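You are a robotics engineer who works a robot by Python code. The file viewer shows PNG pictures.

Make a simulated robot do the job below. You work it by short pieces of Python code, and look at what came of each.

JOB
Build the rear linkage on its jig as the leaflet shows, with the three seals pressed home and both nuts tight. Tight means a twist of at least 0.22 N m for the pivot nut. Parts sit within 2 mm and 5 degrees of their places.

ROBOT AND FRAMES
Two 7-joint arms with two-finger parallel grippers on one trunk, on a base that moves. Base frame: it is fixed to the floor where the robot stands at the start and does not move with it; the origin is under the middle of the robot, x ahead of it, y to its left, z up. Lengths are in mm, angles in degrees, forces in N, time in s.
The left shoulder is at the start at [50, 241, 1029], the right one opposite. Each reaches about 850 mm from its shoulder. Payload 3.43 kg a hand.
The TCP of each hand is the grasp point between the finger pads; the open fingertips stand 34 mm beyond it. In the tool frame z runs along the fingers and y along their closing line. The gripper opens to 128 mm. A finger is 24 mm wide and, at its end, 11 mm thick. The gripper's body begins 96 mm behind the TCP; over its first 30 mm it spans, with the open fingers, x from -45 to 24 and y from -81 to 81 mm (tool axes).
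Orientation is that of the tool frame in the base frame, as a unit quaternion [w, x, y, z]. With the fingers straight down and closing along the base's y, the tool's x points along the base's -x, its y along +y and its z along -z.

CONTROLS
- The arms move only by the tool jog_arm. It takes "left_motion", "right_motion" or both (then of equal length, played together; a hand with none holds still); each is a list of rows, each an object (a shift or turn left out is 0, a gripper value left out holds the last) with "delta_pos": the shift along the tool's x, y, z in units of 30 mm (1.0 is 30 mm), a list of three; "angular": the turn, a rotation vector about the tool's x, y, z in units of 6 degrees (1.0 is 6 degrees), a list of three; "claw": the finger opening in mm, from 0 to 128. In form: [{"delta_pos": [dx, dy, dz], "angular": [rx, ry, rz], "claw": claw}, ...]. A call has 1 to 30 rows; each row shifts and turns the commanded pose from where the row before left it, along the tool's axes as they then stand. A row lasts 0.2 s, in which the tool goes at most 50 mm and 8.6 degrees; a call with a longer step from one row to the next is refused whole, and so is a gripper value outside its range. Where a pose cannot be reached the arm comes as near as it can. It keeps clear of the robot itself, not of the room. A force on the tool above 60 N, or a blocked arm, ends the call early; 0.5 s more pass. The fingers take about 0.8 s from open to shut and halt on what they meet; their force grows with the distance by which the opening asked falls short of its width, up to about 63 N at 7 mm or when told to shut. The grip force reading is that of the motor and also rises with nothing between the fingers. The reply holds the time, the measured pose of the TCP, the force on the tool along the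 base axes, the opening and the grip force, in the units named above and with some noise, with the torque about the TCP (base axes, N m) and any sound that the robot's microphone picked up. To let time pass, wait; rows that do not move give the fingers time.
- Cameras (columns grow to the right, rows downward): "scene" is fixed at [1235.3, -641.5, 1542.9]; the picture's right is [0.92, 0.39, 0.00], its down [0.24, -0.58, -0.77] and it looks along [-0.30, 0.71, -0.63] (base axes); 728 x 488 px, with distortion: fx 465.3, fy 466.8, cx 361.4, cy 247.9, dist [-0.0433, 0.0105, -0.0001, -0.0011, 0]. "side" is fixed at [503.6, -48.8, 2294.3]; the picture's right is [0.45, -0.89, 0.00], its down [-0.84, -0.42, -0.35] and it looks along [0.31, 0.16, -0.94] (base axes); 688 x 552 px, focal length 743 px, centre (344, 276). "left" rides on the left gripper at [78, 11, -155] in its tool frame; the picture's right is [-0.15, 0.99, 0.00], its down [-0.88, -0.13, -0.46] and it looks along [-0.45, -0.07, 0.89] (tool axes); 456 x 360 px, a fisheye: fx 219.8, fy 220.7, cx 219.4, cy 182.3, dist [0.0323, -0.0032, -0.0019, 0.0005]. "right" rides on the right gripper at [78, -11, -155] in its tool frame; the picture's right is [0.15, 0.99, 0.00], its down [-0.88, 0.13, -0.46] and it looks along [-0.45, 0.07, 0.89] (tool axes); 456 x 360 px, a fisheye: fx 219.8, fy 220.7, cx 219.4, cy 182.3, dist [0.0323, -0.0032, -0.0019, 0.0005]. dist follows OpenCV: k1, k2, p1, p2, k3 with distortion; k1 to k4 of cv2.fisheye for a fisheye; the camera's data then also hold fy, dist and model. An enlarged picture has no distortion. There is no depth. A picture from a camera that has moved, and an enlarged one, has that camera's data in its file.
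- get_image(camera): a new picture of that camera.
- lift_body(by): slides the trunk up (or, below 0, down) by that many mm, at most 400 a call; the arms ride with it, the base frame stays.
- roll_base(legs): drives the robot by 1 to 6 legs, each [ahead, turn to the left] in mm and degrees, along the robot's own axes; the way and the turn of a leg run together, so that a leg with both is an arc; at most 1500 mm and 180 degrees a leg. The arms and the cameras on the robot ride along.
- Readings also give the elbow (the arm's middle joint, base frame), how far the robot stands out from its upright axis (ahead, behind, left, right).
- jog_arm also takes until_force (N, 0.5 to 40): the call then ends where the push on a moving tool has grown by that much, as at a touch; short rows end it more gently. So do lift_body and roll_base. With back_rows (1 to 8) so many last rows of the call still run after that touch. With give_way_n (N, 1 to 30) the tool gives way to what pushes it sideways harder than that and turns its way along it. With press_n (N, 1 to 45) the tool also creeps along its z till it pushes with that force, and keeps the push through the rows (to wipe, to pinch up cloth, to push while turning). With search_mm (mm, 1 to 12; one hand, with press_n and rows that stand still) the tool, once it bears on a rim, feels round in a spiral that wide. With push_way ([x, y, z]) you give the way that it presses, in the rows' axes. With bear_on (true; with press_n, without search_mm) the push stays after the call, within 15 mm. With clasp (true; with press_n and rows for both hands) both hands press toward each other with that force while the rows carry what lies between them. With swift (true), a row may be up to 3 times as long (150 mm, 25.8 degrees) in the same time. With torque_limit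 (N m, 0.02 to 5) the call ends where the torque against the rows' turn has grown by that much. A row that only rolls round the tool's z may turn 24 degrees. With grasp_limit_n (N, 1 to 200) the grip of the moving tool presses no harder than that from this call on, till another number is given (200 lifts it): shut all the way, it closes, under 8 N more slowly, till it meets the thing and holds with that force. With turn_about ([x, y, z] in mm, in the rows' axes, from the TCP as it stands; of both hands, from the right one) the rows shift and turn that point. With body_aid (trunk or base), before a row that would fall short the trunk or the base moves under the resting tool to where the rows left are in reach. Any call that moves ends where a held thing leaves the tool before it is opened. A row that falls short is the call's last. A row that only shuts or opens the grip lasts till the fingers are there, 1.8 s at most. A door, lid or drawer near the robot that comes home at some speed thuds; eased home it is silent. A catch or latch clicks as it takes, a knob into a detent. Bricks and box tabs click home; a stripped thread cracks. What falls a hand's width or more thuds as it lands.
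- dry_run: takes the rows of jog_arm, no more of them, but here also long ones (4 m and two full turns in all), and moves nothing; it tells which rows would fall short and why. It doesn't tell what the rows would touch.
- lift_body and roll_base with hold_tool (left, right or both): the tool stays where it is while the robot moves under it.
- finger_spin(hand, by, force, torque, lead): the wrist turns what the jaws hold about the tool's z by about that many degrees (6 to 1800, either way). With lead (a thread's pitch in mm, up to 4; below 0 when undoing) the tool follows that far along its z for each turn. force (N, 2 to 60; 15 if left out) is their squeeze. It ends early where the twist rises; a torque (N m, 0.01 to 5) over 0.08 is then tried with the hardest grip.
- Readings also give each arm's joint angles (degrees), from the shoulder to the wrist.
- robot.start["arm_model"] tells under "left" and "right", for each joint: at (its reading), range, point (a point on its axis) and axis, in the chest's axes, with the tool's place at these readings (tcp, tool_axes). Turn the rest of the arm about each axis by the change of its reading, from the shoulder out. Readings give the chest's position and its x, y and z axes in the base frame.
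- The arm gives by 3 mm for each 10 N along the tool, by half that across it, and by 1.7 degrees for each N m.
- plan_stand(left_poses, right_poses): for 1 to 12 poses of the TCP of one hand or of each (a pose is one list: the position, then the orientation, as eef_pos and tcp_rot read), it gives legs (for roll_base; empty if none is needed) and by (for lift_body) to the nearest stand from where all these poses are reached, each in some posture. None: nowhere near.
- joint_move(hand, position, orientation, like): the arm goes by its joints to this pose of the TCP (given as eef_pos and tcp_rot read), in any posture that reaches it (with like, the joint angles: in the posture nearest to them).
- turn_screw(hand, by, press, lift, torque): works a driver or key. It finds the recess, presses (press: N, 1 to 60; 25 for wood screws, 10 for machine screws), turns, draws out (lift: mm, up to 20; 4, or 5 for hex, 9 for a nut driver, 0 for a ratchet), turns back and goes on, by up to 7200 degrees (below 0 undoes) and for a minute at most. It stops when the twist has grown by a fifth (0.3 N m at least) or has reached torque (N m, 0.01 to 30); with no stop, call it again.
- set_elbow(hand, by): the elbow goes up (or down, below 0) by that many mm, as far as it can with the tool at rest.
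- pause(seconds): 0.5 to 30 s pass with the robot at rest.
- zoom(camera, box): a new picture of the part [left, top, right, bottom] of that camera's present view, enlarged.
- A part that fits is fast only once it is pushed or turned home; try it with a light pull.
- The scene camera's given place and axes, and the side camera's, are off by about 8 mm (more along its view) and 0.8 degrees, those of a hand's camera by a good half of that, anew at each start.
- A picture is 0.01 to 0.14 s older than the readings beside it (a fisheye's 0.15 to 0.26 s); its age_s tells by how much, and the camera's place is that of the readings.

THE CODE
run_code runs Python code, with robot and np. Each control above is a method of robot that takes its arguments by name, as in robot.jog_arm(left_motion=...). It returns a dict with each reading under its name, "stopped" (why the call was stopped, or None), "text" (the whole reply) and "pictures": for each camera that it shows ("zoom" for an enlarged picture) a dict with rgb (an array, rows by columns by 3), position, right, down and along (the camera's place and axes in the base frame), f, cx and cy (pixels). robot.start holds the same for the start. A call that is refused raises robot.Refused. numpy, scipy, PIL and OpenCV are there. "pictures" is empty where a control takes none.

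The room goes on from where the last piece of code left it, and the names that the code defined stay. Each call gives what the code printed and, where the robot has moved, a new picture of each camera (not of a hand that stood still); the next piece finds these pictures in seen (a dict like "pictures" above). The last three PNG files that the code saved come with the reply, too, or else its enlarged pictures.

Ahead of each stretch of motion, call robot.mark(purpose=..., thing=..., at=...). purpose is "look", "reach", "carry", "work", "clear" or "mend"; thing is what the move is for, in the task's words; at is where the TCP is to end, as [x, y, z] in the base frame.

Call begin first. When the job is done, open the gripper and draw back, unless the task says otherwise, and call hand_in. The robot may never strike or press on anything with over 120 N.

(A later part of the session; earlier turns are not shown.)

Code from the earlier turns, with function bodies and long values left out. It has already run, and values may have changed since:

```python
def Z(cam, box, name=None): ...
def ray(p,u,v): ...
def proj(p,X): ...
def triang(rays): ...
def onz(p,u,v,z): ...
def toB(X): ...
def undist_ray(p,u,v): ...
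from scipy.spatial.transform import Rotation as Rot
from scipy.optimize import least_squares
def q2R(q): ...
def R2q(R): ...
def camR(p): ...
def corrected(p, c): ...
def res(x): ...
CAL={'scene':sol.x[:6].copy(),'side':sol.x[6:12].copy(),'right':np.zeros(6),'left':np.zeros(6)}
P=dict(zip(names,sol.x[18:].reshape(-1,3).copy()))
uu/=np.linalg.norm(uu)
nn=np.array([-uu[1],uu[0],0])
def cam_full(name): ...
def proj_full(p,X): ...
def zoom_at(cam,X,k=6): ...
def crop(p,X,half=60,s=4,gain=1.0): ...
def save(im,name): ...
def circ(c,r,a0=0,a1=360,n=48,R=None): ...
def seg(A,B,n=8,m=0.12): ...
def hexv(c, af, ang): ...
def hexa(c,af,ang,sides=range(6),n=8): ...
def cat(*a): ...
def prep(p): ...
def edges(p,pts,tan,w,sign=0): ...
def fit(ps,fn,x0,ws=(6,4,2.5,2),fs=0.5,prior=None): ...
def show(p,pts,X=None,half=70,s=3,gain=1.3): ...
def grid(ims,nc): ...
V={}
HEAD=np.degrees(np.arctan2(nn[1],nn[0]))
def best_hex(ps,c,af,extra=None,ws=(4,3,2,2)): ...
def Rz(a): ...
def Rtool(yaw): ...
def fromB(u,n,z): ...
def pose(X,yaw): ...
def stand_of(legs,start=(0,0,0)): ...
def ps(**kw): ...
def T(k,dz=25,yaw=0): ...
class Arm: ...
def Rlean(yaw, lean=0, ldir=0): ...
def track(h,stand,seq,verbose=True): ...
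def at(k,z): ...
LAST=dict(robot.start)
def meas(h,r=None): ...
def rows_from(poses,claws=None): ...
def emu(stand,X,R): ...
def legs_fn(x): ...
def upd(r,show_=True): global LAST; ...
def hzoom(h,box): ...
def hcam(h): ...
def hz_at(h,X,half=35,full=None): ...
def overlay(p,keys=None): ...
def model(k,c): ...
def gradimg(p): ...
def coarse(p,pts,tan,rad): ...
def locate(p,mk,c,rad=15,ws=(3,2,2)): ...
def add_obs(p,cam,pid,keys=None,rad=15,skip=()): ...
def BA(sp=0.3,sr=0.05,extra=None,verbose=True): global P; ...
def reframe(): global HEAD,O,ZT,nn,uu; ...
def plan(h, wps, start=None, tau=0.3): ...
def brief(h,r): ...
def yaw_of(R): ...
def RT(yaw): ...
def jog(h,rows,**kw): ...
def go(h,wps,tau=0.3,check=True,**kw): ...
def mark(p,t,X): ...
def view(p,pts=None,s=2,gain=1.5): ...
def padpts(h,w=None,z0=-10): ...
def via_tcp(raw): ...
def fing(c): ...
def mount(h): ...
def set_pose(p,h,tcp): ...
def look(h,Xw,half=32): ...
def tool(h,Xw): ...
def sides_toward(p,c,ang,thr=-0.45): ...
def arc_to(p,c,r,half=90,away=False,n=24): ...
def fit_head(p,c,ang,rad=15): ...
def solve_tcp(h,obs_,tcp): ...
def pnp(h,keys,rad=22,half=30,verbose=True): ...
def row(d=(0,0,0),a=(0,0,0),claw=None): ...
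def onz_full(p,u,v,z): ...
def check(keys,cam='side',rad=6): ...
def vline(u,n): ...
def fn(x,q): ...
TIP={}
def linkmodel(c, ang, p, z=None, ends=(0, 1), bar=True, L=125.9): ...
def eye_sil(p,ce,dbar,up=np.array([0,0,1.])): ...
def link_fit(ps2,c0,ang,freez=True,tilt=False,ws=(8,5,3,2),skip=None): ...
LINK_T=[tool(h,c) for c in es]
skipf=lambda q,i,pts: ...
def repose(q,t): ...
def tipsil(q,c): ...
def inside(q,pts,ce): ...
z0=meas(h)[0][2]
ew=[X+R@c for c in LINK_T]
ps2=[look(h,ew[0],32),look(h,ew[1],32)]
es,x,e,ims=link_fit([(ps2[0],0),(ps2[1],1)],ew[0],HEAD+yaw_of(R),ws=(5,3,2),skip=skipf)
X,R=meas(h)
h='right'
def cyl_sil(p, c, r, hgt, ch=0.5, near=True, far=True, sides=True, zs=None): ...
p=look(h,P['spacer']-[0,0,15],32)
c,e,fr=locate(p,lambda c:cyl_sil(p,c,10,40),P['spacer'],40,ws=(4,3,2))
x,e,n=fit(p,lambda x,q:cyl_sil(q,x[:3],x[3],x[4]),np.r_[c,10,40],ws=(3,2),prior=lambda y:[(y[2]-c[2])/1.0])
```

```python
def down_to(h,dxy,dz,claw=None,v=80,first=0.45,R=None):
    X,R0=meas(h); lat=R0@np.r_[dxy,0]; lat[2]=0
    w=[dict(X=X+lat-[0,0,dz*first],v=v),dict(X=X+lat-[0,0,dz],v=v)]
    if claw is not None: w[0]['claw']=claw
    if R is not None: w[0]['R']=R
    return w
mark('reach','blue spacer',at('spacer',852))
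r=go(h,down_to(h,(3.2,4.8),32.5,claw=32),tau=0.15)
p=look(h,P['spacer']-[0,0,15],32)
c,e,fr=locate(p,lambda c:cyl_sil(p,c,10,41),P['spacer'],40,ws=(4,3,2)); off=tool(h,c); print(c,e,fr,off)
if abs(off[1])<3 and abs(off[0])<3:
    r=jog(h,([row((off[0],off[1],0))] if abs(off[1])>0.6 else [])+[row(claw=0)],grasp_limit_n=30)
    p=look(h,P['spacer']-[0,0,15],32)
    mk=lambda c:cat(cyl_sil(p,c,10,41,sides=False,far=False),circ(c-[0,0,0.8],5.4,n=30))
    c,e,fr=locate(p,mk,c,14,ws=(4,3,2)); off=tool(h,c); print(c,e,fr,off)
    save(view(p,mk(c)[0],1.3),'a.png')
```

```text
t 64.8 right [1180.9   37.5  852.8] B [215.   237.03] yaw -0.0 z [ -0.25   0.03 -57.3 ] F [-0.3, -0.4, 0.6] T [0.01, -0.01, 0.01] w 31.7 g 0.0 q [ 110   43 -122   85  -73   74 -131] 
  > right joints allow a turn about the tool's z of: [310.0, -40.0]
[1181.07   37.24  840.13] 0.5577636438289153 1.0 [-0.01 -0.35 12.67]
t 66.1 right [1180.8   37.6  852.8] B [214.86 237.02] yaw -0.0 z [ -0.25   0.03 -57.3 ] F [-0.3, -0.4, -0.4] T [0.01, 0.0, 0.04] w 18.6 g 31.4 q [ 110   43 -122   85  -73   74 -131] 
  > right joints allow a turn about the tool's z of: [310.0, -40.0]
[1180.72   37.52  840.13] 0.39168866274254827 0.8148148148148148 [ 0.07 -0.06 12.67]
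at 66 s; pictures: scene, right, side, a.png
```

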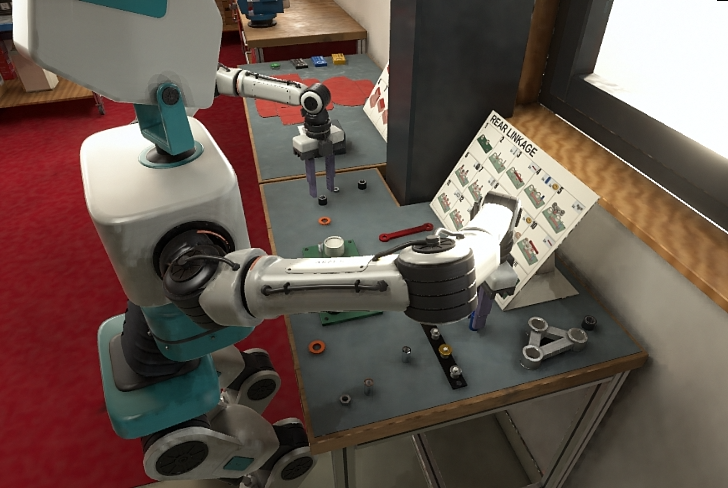

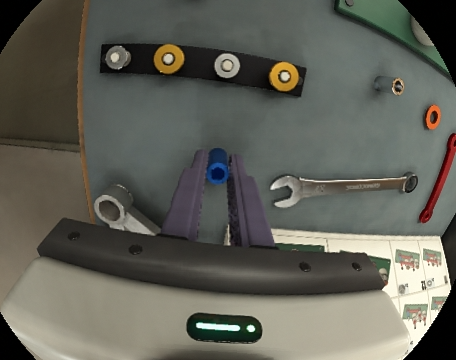

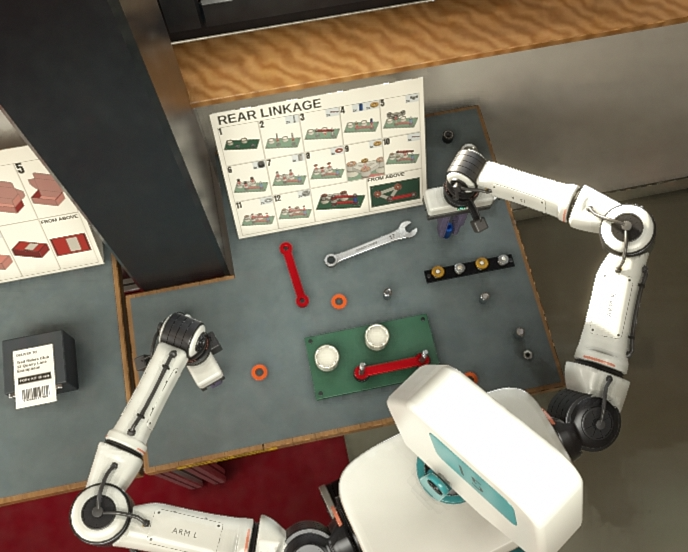

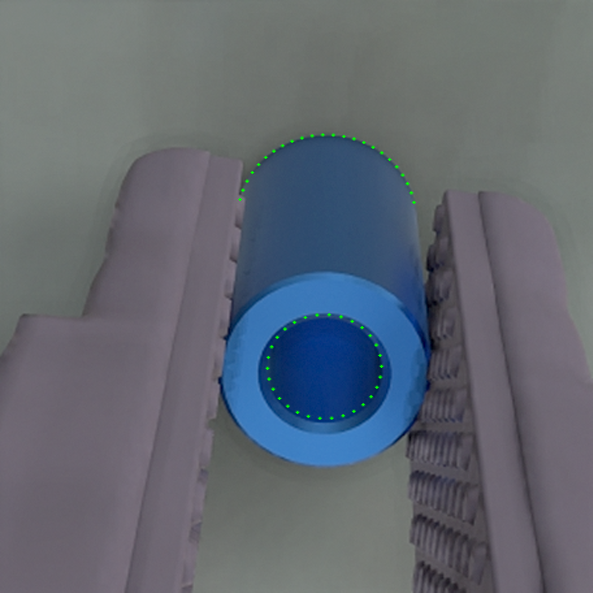

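```python
X,R=meas(h); SP_T=tool(h,c)
mark('carry','blue spacer',at('sockQ',883))
r=go(h,[dict(X=X+[0,0,45],v=140),dict(X=np.r_[TIP['sockQ'][:2],980]+30*nn,v=220),dict(X=np.r_[TIP['sockQ'][:2],975],v=150),dict(X=np.r_[TIP['sockQ'][:2],957],v=80)])
t,_=pnp(h,['seal_R','seal_mid','cupA','cupB','scr4','scr3','seal_L','nut_R'])
p=repose(look(h,TIP['sockQ']+[0,0,10],34),t)
ps_=zoom_at('scene',TIP['sockQ']+[0,0,10])
c0=t[0]+t[1]@SP_T
pts=np.vstack([circ(c0-[0,0,40.5],10)[0],circ(TIP['sockQ'],3.65,n=20)[0]])
save(grid([view(p,np.vstack([pts,circ(P['sockQ'],17)[0]]),1.5),show(ps_,pts,TIP['sockQ']+[0,0,10],68,5,1.5)],2),'a.png')
print(toB(c0),toB(TIP['sockQ']))
```

```text
t 69.2 right [896.3 -37.8 957. ] B [ 96.96 -32.66] yaw -0.0 z [ -0.25   0.03 -57.3 ] F [-0.7, 0.3, 1.3] T [-0.02, 0.01, -0.02] w 18.6 g 30.5 q [ 132   34 -110  131  -59   73  -80] 
  > right joints allow a turn about the tool's z of: [290.0, -100.0]
pnp 8 [895.7  -39.53 956.92] d [-0.6  -1.73 -0.08 -0.11 -0.02 -0.07] sd [0.15 0.14 0.1  0.04 0.06 0.02] max px 0.5 z [ -0.24  -0.07 -57.3 ]
[ 97.97 -34.33 944.26] [ 95.57 -33.32 893.2 ]
at 69 s; pictures: scene, right, side, a.png
```

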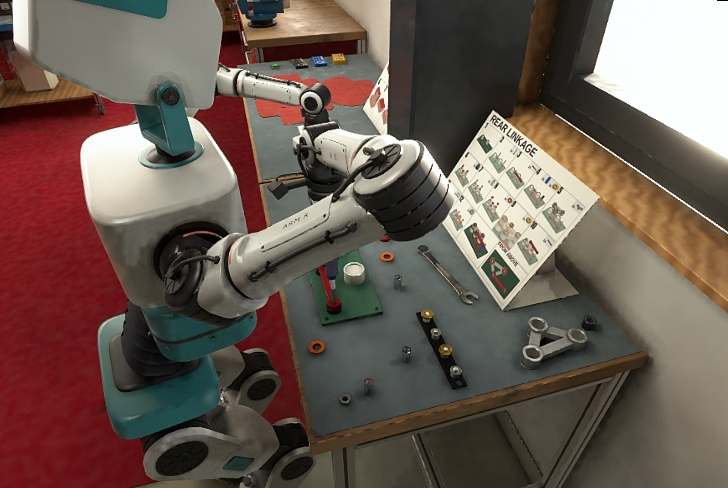

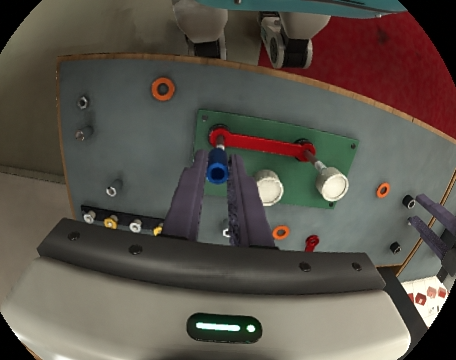

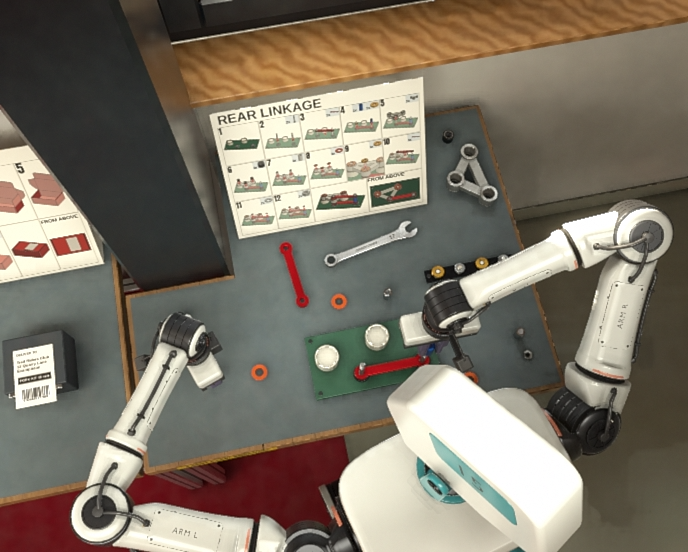

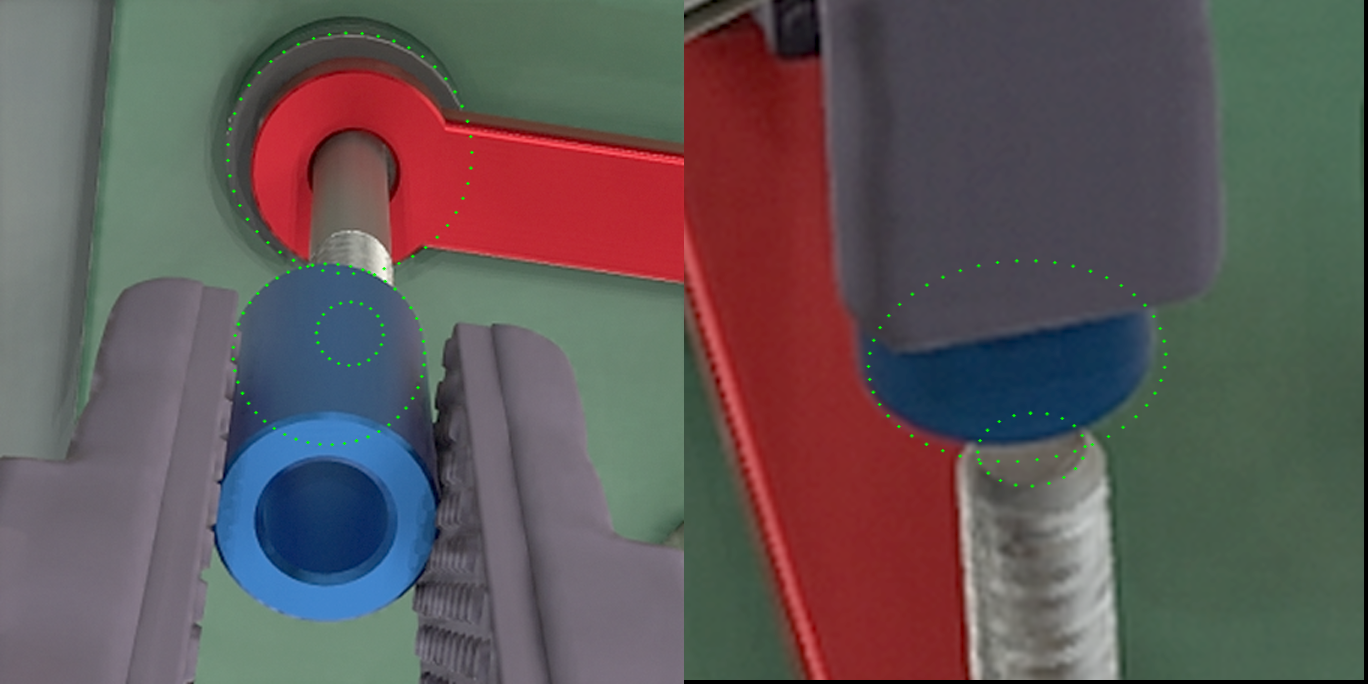

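```python
def shank(q,c,z0,z1,r=5.0): return cyl_sil(q,c,r,0,near=False,far=False,zs=(z0,z1))
x,e,n=fit([p,ps_],lambda x,q:arc_to(q,x,10,78,False,30),c0-[0,0,39],ws=(6,4,3,2)); print('spacer bottom',toB(x),e,'tool',(x-t[0])@t[1])
zt=TIP['sockP'][2]
def tf(y,q):
    c=np.r_[y,zt]; return shank(q,c,14,40) if q is p else shank(q,c,3,22)
y,e,n=fit([p,ps_],tf,TIP['sockQ'][:2],ws=(4,3,2)); print('bolt',toB(np.r_[y,zt]),e)
d=(np.r_[y,zt]-x)@t[1]; print(d)
save(grid([view(p,np.vstack([arc_to(p,x,10,78)[0],tf(y,p)[0]]),1.2),show(ps_,np.vstack([arc_to(ps_,x,10,78)[0],tf(y,ps_)[0],circ(np.r_[y,zt],3.65,n=20)[0]]),TIP['sockQ'],55,5,1.5)],2),'a.png')
```

```text
spacer bottom [ 98.09 -34.92 905.6 ] 0.007456881370912891 tool [ 0.51 -0.24 51.32]
bolt [ 95.48 -33.41 893.2 ] 0.2493807253390689
[-1.55  2.59 12.4 ]
at 69 s; pictures: a.png
```

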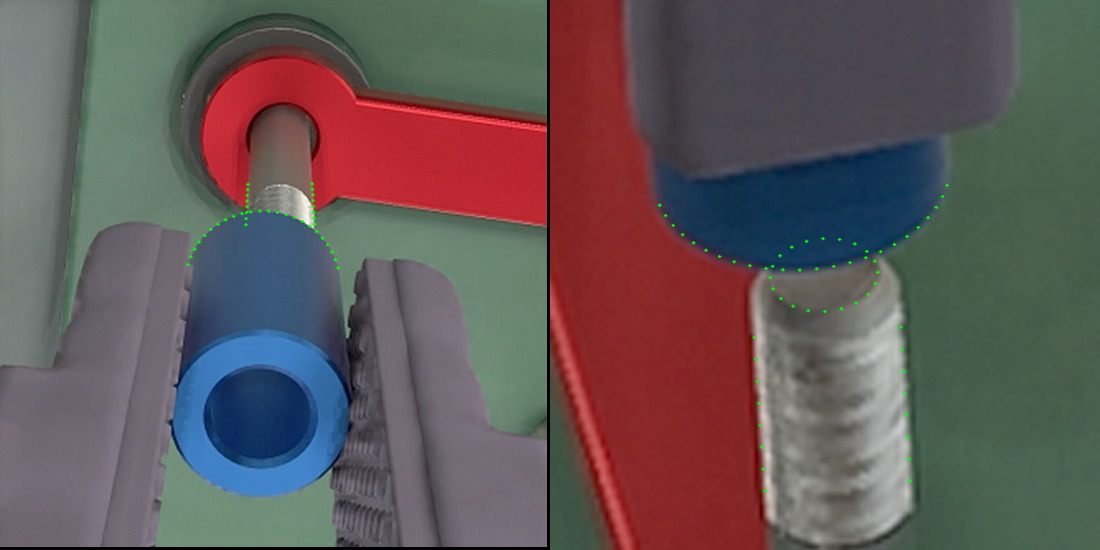

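```python
z0=meas(h)[0][2]
r=jog(h,[row((-1.55,2.59,3)),row((0,0,4.5))]+[row((0,0,3))]*3+[row((0,0,5))]*11+[row((0,0,2.5))]*4,until_force=5)
print(z0-meas(h)[0][2])
save(grid([view(look(h,P['sockQ']+[0,0,35],34),None,1.2),crop(zoom_at('scene',P['sockQ']+[0,0,25]),P['sockQ']+[0,0,25],90,3,1.4)[0]],2),'a.png')
```

```text
t 73.6 right [896.  -33.6 882.7] B [ 93.48 -30.28] yaw -0.0 z [ -0.25   0.03 -57.3 ] F [0.6, 0.0, 0.8] T [0.02, 0.02, -0.02] w 18.6 g 30.4 q [ 124   30 -118  134  -73   64  -74] STOP stopped in row 20 (right hand): the force on the tool changed by as much as was asked; the commanded pose now lies on the row's line, as far along as the tool got
  > right joints allow a turn about the tool's z of: [280.0, -100.0]
  > stopped in row 20 (right hand): the force on the tool changed by as much as was asked; the commanded pose now lies on the row's line, as far along as the tool got
74.29999999999995
at 74 s; pictures: scene, right, side, a.png
```

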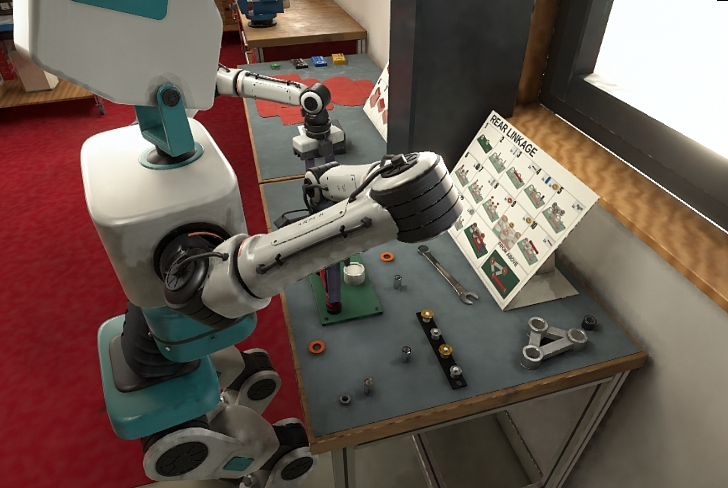

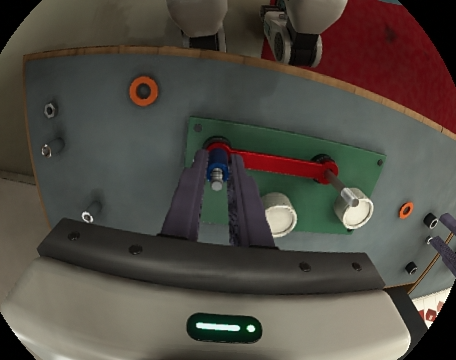

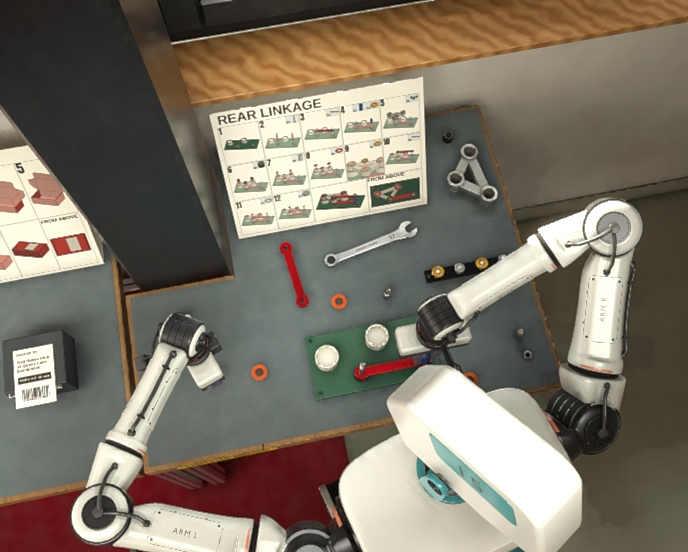

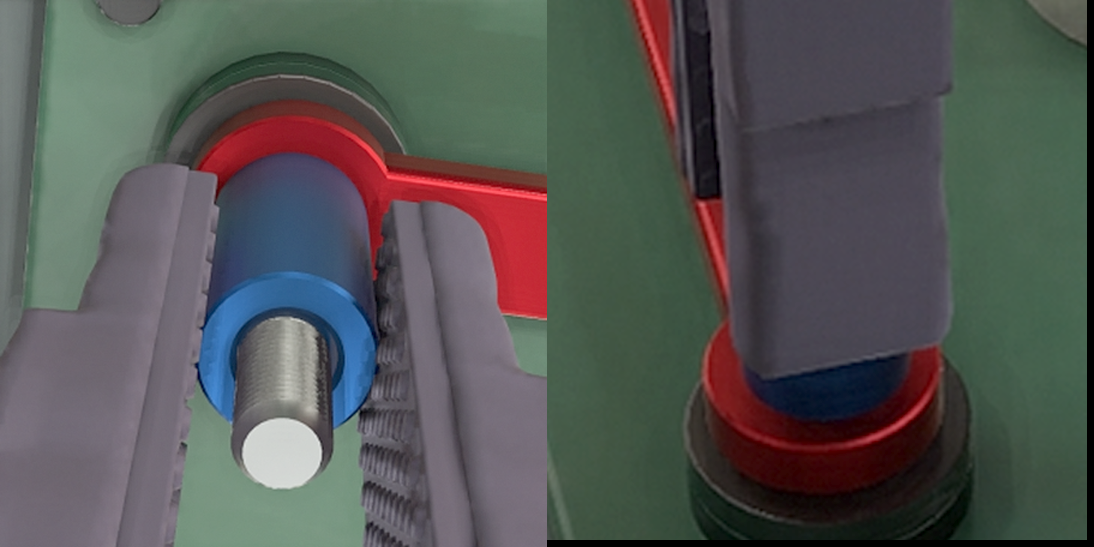

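```python
X,R=meas(h)
mark('clear','blue spacer',at('gold1',868))
jog(h,[row(claw=32)])
r=go(h,[dict(X=X+[0,0,70],v=150),dict(X=at('gold1',925),R=RT(0),claw=38,v=220),dict(X=at('gold1',869),v=140)])
mark('reach','brass washer',at('gold1',853))
t,_=pnp(h,['seal_R','seal_mid','gold2','wash1','wash2','cupB','scr2','scr4'])
p=repose(look(h,P['gold1'],32),t)
c,e,fr=locate(p,lambda c:cyl_sil(p,c,12.55,4.6,sides=False),P['gold1'],40,ws=(4,3,2))
ps2=[p]+V['gold1']
for q in V['gold1']: q.update({k:v for k,v in corrected(q['raw'],CAL[q['cam']]).items() if k in('position','right','down','along')})
x,e,n=fit(ps2,lambda x,q:cyl_sil(q,x[:3],x[3],x[4],sides=False),np.r_[c,12.55,4.6],ws=(3,2,2)); print(x,e,P['gold1'],(x[:3]-t[0])@t[1],(c-t[0])@t[1])
save(grid([show(q,cyl_sil(q,x[:3],x[3],x[4],sides=False)[0],x[:3],*a) for q,a in zip(ps2,[(125,2),(50,5),(50,5)])],3),'a.png')
```

```text
t 74.2 right [896.  -33.7 882.6] B [ 93.56 -30.34] yaw -0.0 z [ -0.25   0.03 -57.3 ] F [-0.4, 0.0, 0.2] T [0.0, -0.04, -0.05] w 32.4 g 0.1 q [ 124   30 -118  134  -73   64  -74] 
  > right joints allow a turn about the tool's z of: [280.0, -100.0]
t 76.9 right [1085.7   14.3  869.3] B [173.95 148.06] yaw 0.1 z [  0.    0.  -57.3] F [-0.2, 0.1, -0.6] T [0.01, 0.0, -0.04] w 37.5 g 0.0 q [ 117   45 -123  107  -75   72 -113] 
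  > right joints allow a turn about the tool's z of: [290.0, -60.0]
pnp 6 [1086.69   12.72  867.74] d [ 0.99 -1.58 -1.56  0.14 -0.07 -0.09] sd [0.18 0.08 0.16 0.07 0.11 0.02] max px 1.3 z [  0.07   0.14 -57.3 ]
[1085.48   13.95  823.73   12.48    4.91] 0.23078743659410134 [1085.46   14.12  823.13] [ 0.29  1.67 44.01] [ 0.11  1.69 44.61]
at 77 s; pictures: scene, right, side, a.png
```

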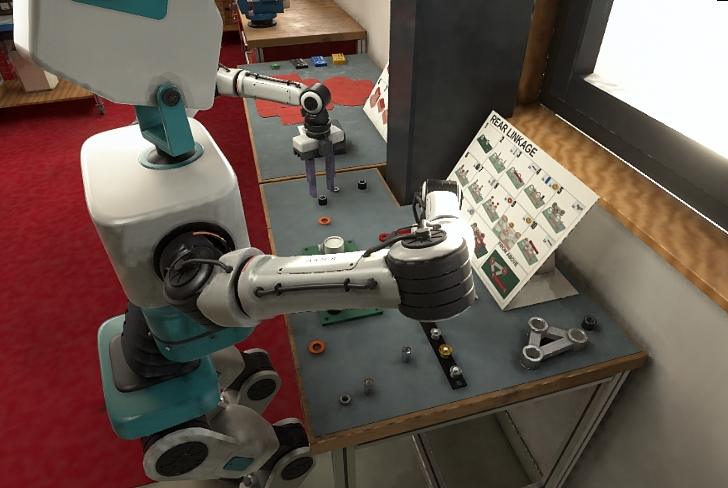

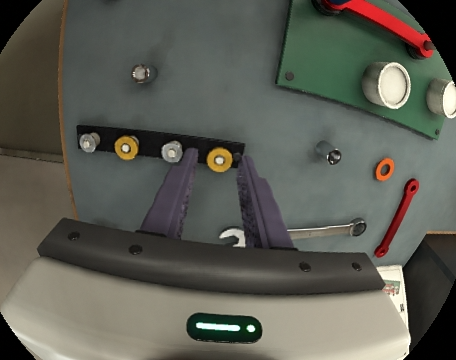

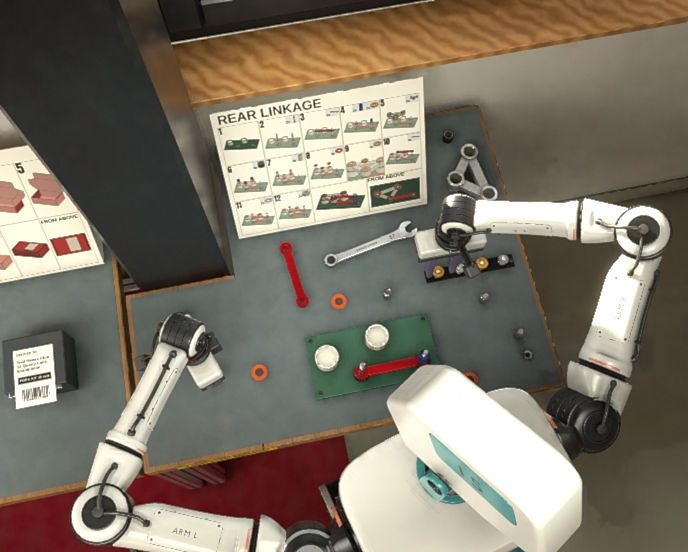

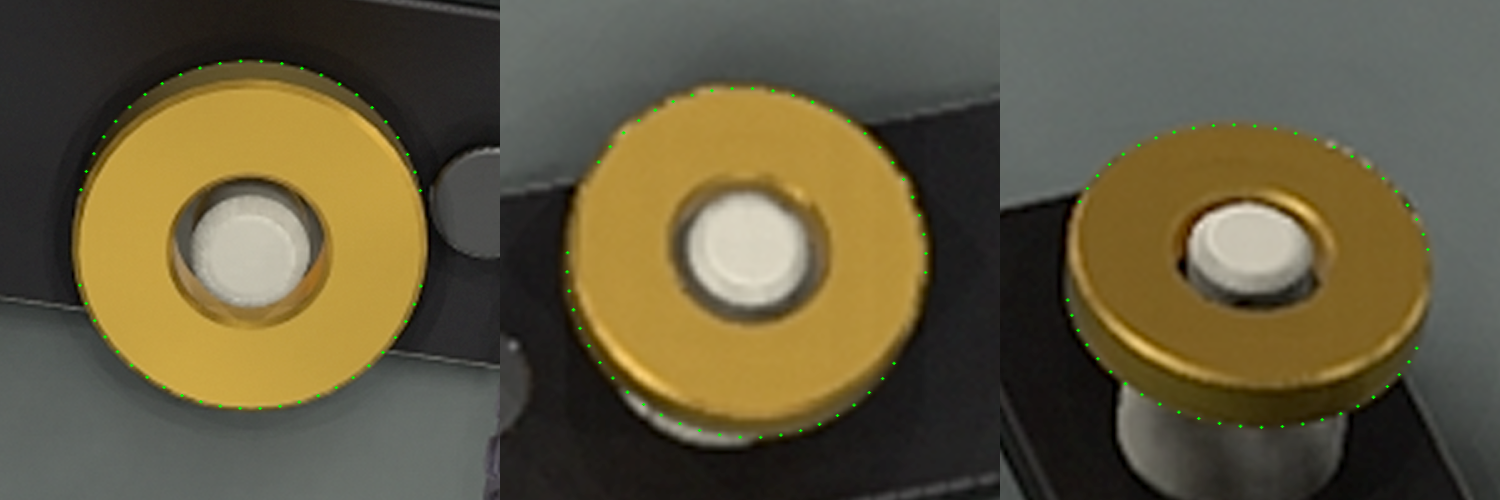

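```python
r=jog(h,[row((0.3,1.67,4)),row((0,0,6)),row((0,0,4.5)),row((0,0,1.3)),row(claw=0)],grasp_limit_n=25)
def ring_in_hand(h,ct,r,hgt,ri=5.4,rad=25,freez=True,half=32,lim=62):
    X,R=meas(h); c0=X+R@ct; p=look(h,c0,half)
    def mk(c):
        return cat(arc_to(p,c-[0,0,min(0.5,hgt/3)],r,lim,True,26),arc_to(p,c-[0,0,hgt-min(0.5,hgt/3)],r,lim,False,26))
    c,e,fr=locate(p,mk,c0,rad,ws=(4,3,2))
    x,e2,n=fit(p,lambda x,q:mk(x),c,ws=(3,2,2),prior=lambda y:[(y[2]-c0[2])/(3 if freez else 0.01)])
    return tool(h,x),e2,p,mk(x)[0]
GT,e,p,pts=ring_in_hand(h,[0,0,28.3],12.49,4.9); print(GT,e)
save(view(p,pts,1.2),'a.png')
if 22<LAST[h+'_width']<26:
    X,R=meas(h); zt=TIP['sockP'][2]
    mark('carry','brass washer',at('sockP',864))
    r=go(h,[dict(X=X+[0,0,30],v=100),dict(X=np.r_[TIP['sockP'][:2],955]+50*nn+40*uu,v=220),dict(X=np.r_[TIP['sockP'][:2],952],v=150),dict(X=np.r_[TIP['sockP'][:2],zt+GT[2]+4.9+7],v=70)])
    t,_=pnp(h,['seal_R','seal_mid','cupA','cupB','scr4','scr3','seal_L','scr2'])
    GT,e,p,pts=ring_in_hand(h,GT,12.49,4.9,rad=6); print(GT,e)
    p=repose(p,t); c0=t[0]+t[1]@GT
    print('to tip',(TIP['sockP']-c0)@t[1])
    save(view(p,np.vstack([circ(TIP['sockP'],3.65,n=20)[0],shank(p,TIP['sockP'],3,55)[0]]),1.5),'b.png')
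```

```text
t 79.3 right [1084.2   15.7  853.4] B [171.93 147.75] yaw 0.1 z [  0.    0.  -57.3] F [0.7, -0.1, 0.1] T [-0.01, -0.02, -0.03] w 24.1 g 24.1 q [ 115   45 -123  107  -77   71 -112] 
  > right joints allow a turn about the tool's z of: [290.0, -60.0]
[-0.56 -0.13 27.81] 0.24772011967080076
t 82.5 right [815.3  59.2 933. ] B [-29.38 -35.76] yaw -0.2 z [  0.11   0.04 -57.3 ] F [1.1, -0.6, -0.8] T [0.0, 0.02, -0.01] w 24.1 g 23.5 q [ 124    9 -107  112  -61   69  -75] 
  > right joints allow a turn about the tool's z of: [230.0, -100.0]
pnp 7 [814.54  59.33 932.01] d [-0.76  0.13 -0.99  0.06  0.    0.12] sd [0.19 0.21 0.1  0.05 0.06 0.03] max px 1.3 z [  0.11   0.09 -57.3 ]
[-0.2  -0.14 26.53] 0.12128792007498357
to tip [-2.85  0.62 12.29]
at 83 s; pictures: scene, right, side, a.png, b.png
```

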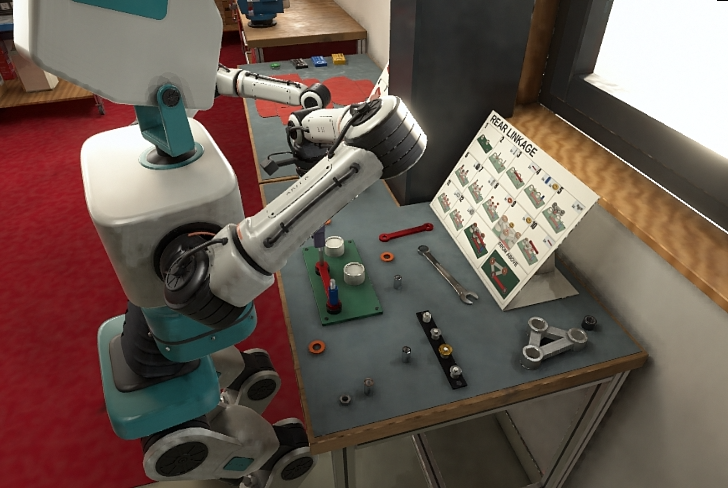

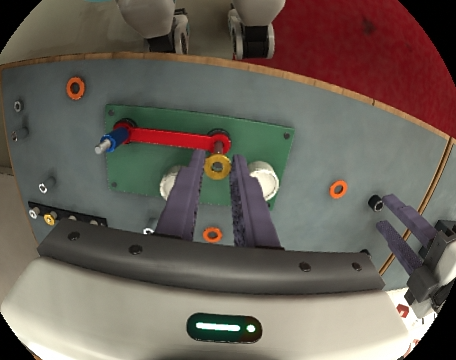

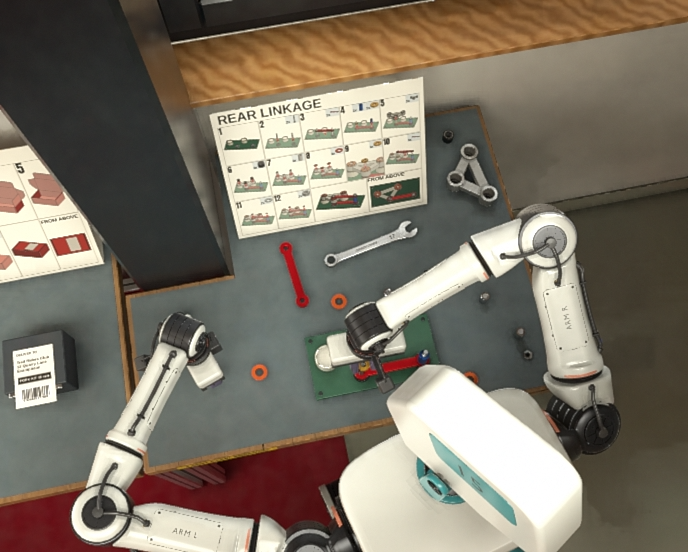

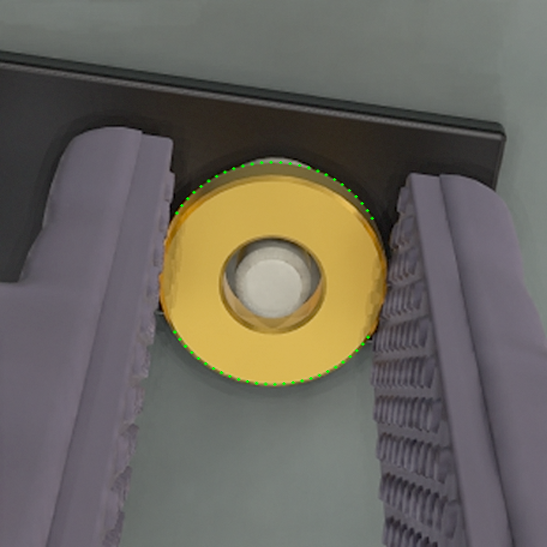

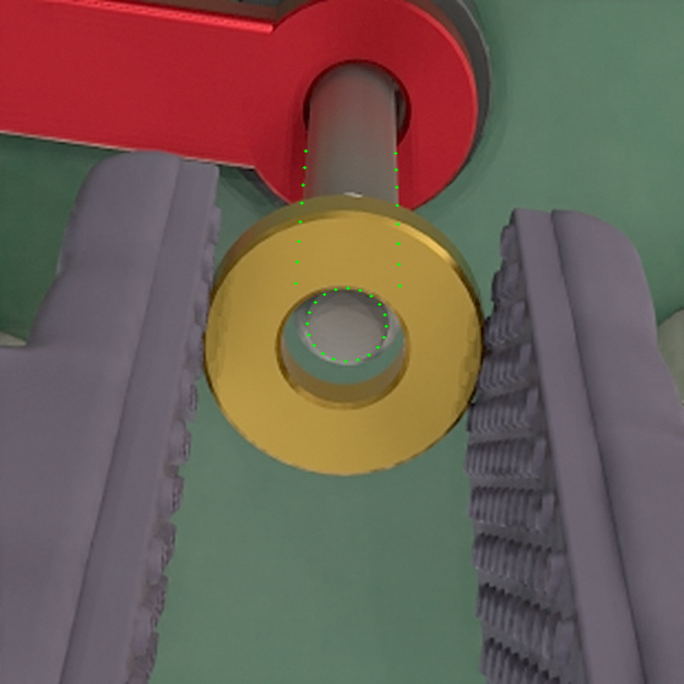

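```python
z0=meas(h)[0][2]
r=jog(h,[row((-2.75,0.62,2)),row((0,0,3)),row((0,0,3)),row((0,0,3))]+[row((0,0,5))]*11+[row((0,0,2))]*4,until_force=4)
print(z0-meas(h)[0][2])
X,R=meas(h)
save(grid([view(look(h,X+R@[0,0,28],34),None,1.2),crop(zoom_at('scene',P['sockP']+[0,0,25]),P['sockP']+[0,0,25],90,3,1.4)[0]],2),'a.png')
```

```text
t 86.7 right [816.6  62.  864.3] B [-30.76 -33.  ] yaw -0.0 z [  0.07   0.15 -57.3 ] F [-0.7, 0.9, 1.1] T [-0.02, -0.03, 0.0] w 24.1 g 24.0 q [ 118    6 -114  113  -69   62  -71] STOP stopped in row 18 (right hand): the force on the tool changed by as much as was asked; the commanded pose now lies on the row's line, as far along as the tool got
  > right joints allow a turn about the tool's z of: [200.0, -100.0]
  > stopped in row 18 (right hand): the force on the tool changed by as much as was asked; the commanded pose now lies on the row's line, as far along as the tool got
68.70000000000005
at 87 s; pictures: scene, right, side, a.png
```

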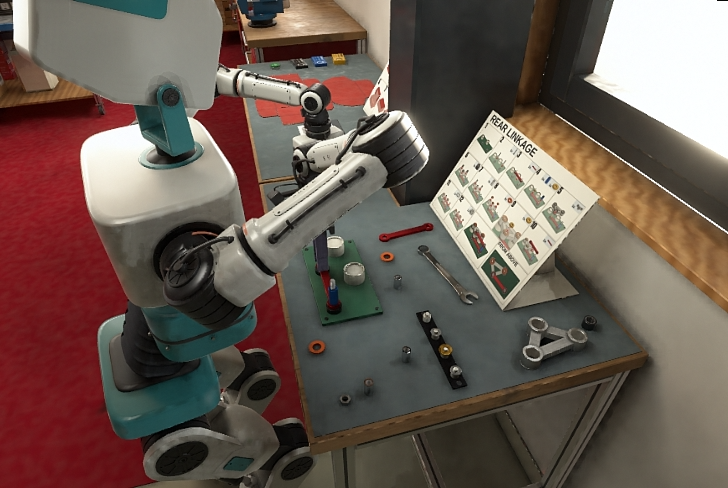

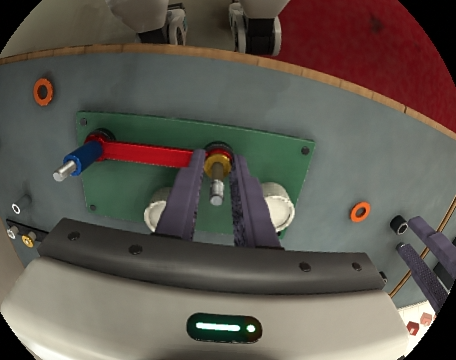

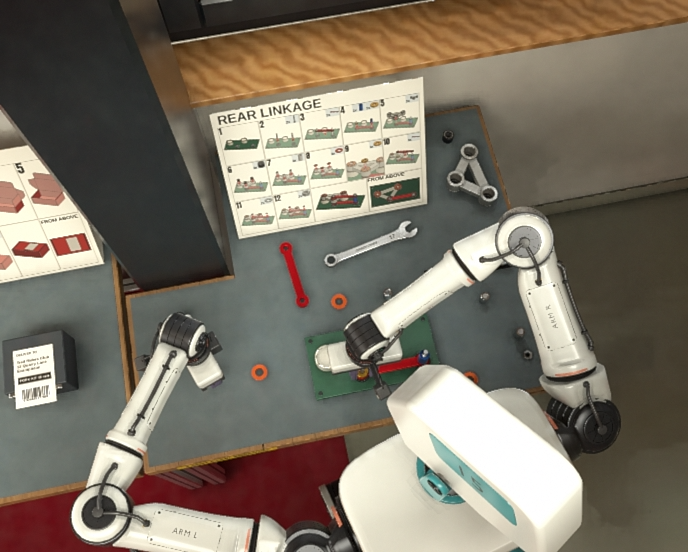

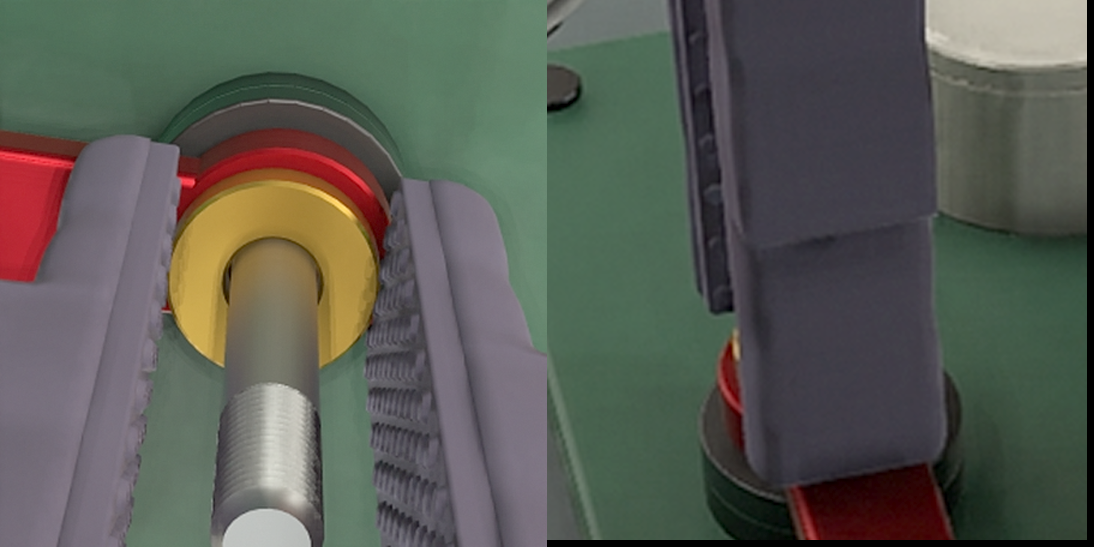

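```python
def tri_frame(Pp,A_,B_):
    e=(A_-B_)[:2]; e=e/np.linalg.norm(e); m=np.array([e[1],-e[0]])
    if m@(A_-Pp)[:2]<0: m=-m
    return np.r_[m,0],m@(A_-Pp)[:2]
m,alt=tri_frame(P['rk2'],P['rk1'],P['rk3']); mj,altj=tri_frame(TIP['sockP'],P['cupA'],P['cupB'])
yk=np.degrees(np.arctan2(m[1],m[0]))-HEAD-90; ykj=np.degrees(np.arctan2(mj[1],mj[0]))-HEAD-90
print(alt,altj,yk,ykj)
q=V['rk1'][0]; q.update({k:v for k,v in corrected(q['raw'],CAL['side']).items() if k in('position','right','down','along')})
q=zoom_at('side',(P['rk1']+P['rk3'])/2); q2=zoom_at('scene',(P['rk1']+P['rk3'])/2)
def barf(x,q_):
    out=[seg(P['rk1']+m*x[0]+[0,0,x[1]],P['rk3']+m*x[0]+[0,0,x[1]],14,0.25)]
    if q_ is q: out.append(seg(P['rk1']-m*x[0]+[0,0,x[2]],P['rk3']-m*x[0]+[0,0,x[2]],10,0.35))
    else: out+=[seg(P['rk1']+m*x[0]+[0,0,x[2]],P['rk3']+m*x[0]+[0,0,x[2]],10,0.25),seg(P['rk1']-m*x[0]+[0,0,x[1]],P['rk3']-m*x[0]+[0,0,x[1]],10,0.35)]
    return cat(*out)
x,e,n=fit([q,q2],barf,[9,-5.5,-21.5],ws=(5,3,2)); print(x,e)
save(grid([show(q_,barf(x,q_)[0],None,150,2) for q_ in (q,q2)],2),'a.png')
gk=P['rk2']+m*(alt+x[0]-19)/2; print(toB(gk),alt+x[0]+19)
X,R=meas(h)
wp=[dict(X=X+[0,0,85],R=RT(-8),v=150),dict(X=np.r_[gk[:2],925],R=RT(yk+8),claw=104,v=220),dict(X=np.r_[gk[:2],876],R=RT(yk),v=120)]
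rows,_=plan(h,wp); print(len(rows),robot.dry_run(right_motion=rows[:30])['text'])
```

```text
55.06729721515965 54.89046920424667 -172.55472759934202 -78.48139090305776
[ 10.03  -6.28 -20.35] 0.01961460028161547
[288.39 355.1  827.04] 84.09514044523553
28 every row is in reach
at 87 s; pictures: scene, side, a.png
```

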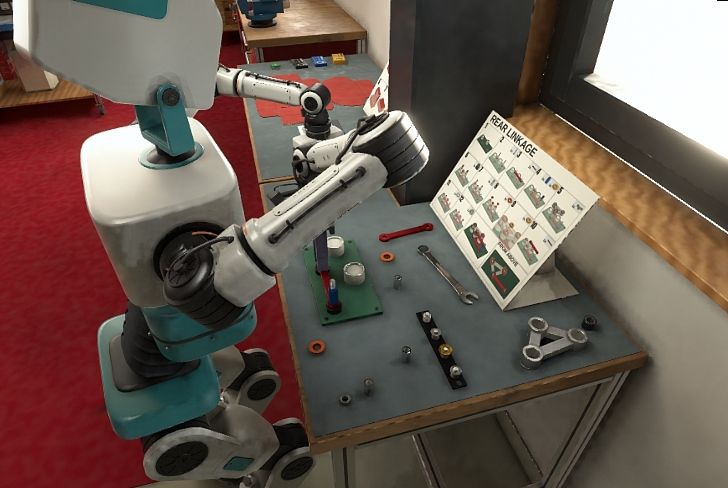

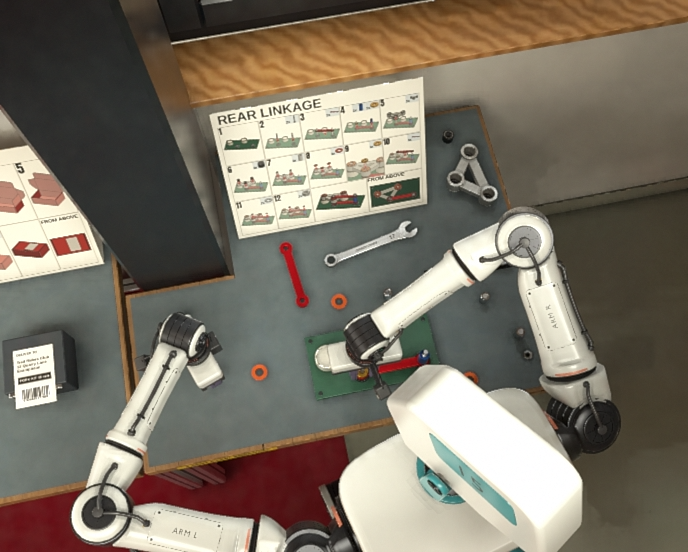

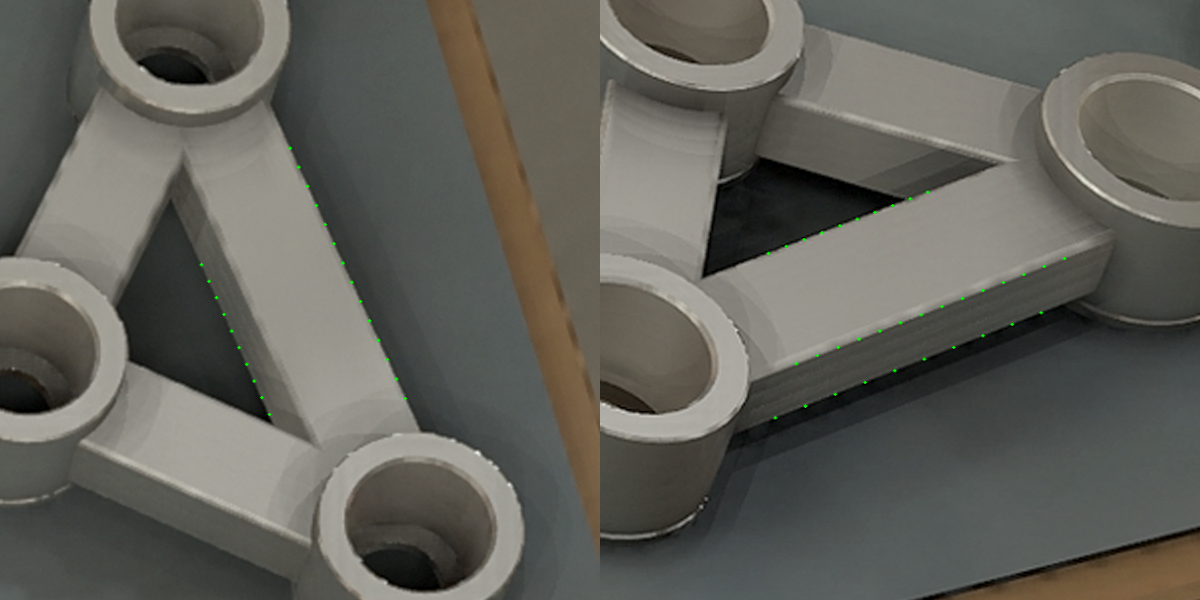

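```python
mark('clear','brass washer',np.r_[X[:2],X[2]+85])
jog(h,[row(claw=34)])
mark('reach','rocker',np.r_[gk[:2],837])
r=go(h,wp)
def boss(q,c): return cat(circ(c-[0,0,0.35],13.45,n=36),arc_to(q,c-[0,0,0.5],19,80,True,24))
def rk_pts(x):
    Rr_=Rot.from_rotvec(np.radians([x[4],x[5],0])).as_matrix()@Rz(x[3])
    return [x[:3]+Rr_@v for v in RKV]
RKV=[np.zeros(3),P['rk1']-P['rk2'],P['rk3']-P['rk2']]
for v in RKV: v[2]=0
def rocker_fit(h,x0,tilt=0.3,which=(0,1,2),rad=30,skip=None):
    cs=rk_pts(np.array(x0,float)); qs={i:look(h,cs[i],34) for i in which}
    found={i:locate(qs[i],lambda c:boss(qs[i],c),cs[i],rad,ws=(4,3))[0] for i in which}
    s=least_squares(lambda y:np.concatenate([(rk_pts(np.r_[y[:2],x0[2],y[2],x0[4],x0[5]])[i]-found[i])[:2] for i in which]),[x0[0],x0[1],x0[3]],loss='soft_l1')
    x1=np.r_[s.x[:2],x0[2],s.x[2],x0[4],x0[5]]; idx={id(q):i for i,q in qs.items()}
    fn=lambda x,q:boss(q,rk_pts(x)[idx[id(q)]])
    x,e,n=fit(list(qs.values()),fn,x1,ws=(5,3,2),prior=lambda y:np.r_[(y[2]-x0[2])/2,(y[4:]-x1[4:])/tilt*3])
    return x,e,[view(q,fn(x,q)[0],1) for q in qs.values()],qs
x,e,ims,qs=rocker_fit(h,np.r_[P['rk2'],0,0,0],0.1); print(x,e,[tool(h,c) for c in rk_pts(x)])
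save(grid(ims,3),'a.png')
```

```text
t 87.6 right [819.4  62.9 864.6] B [-29.73 -30.25] yaw -0.0 z [ -0.04   0.11 -57.3 ] F [0.8, 1.3, 0.0] T [-0.01, -0.01, -0.02] w 33.7 g 0.0 q [ 118    6 -114  113  -69   62  -71] 
  > right joints allow a turn about the tool's z of: [200.0, -100.0]
t 93.5 right [1316.7   54.1  876.5] B [286.46 353.7 ] yaw -172.2 z [ -0.17  -0.2  -57.3 ] F [-0.4, -0.2, 0.0] T [0.0, -0.03, 0.0] w 104.1 g 0.0 q [ 103   30 -125   38  -61   82    9] 
  > right joints allow a turn about the tool's z of: [160.0, -180.0]
[1301.43   71.68  827.72    0.08   -0.56    0.  ] 0.6353768860404083 [array([  2.36, -23.2 ,  48.76]), array([55.6 , 32.12, 48.54]), array([-55.29,  31.59,  48.26])]
at 94 s; pictures: scene, right, side, a.png
```

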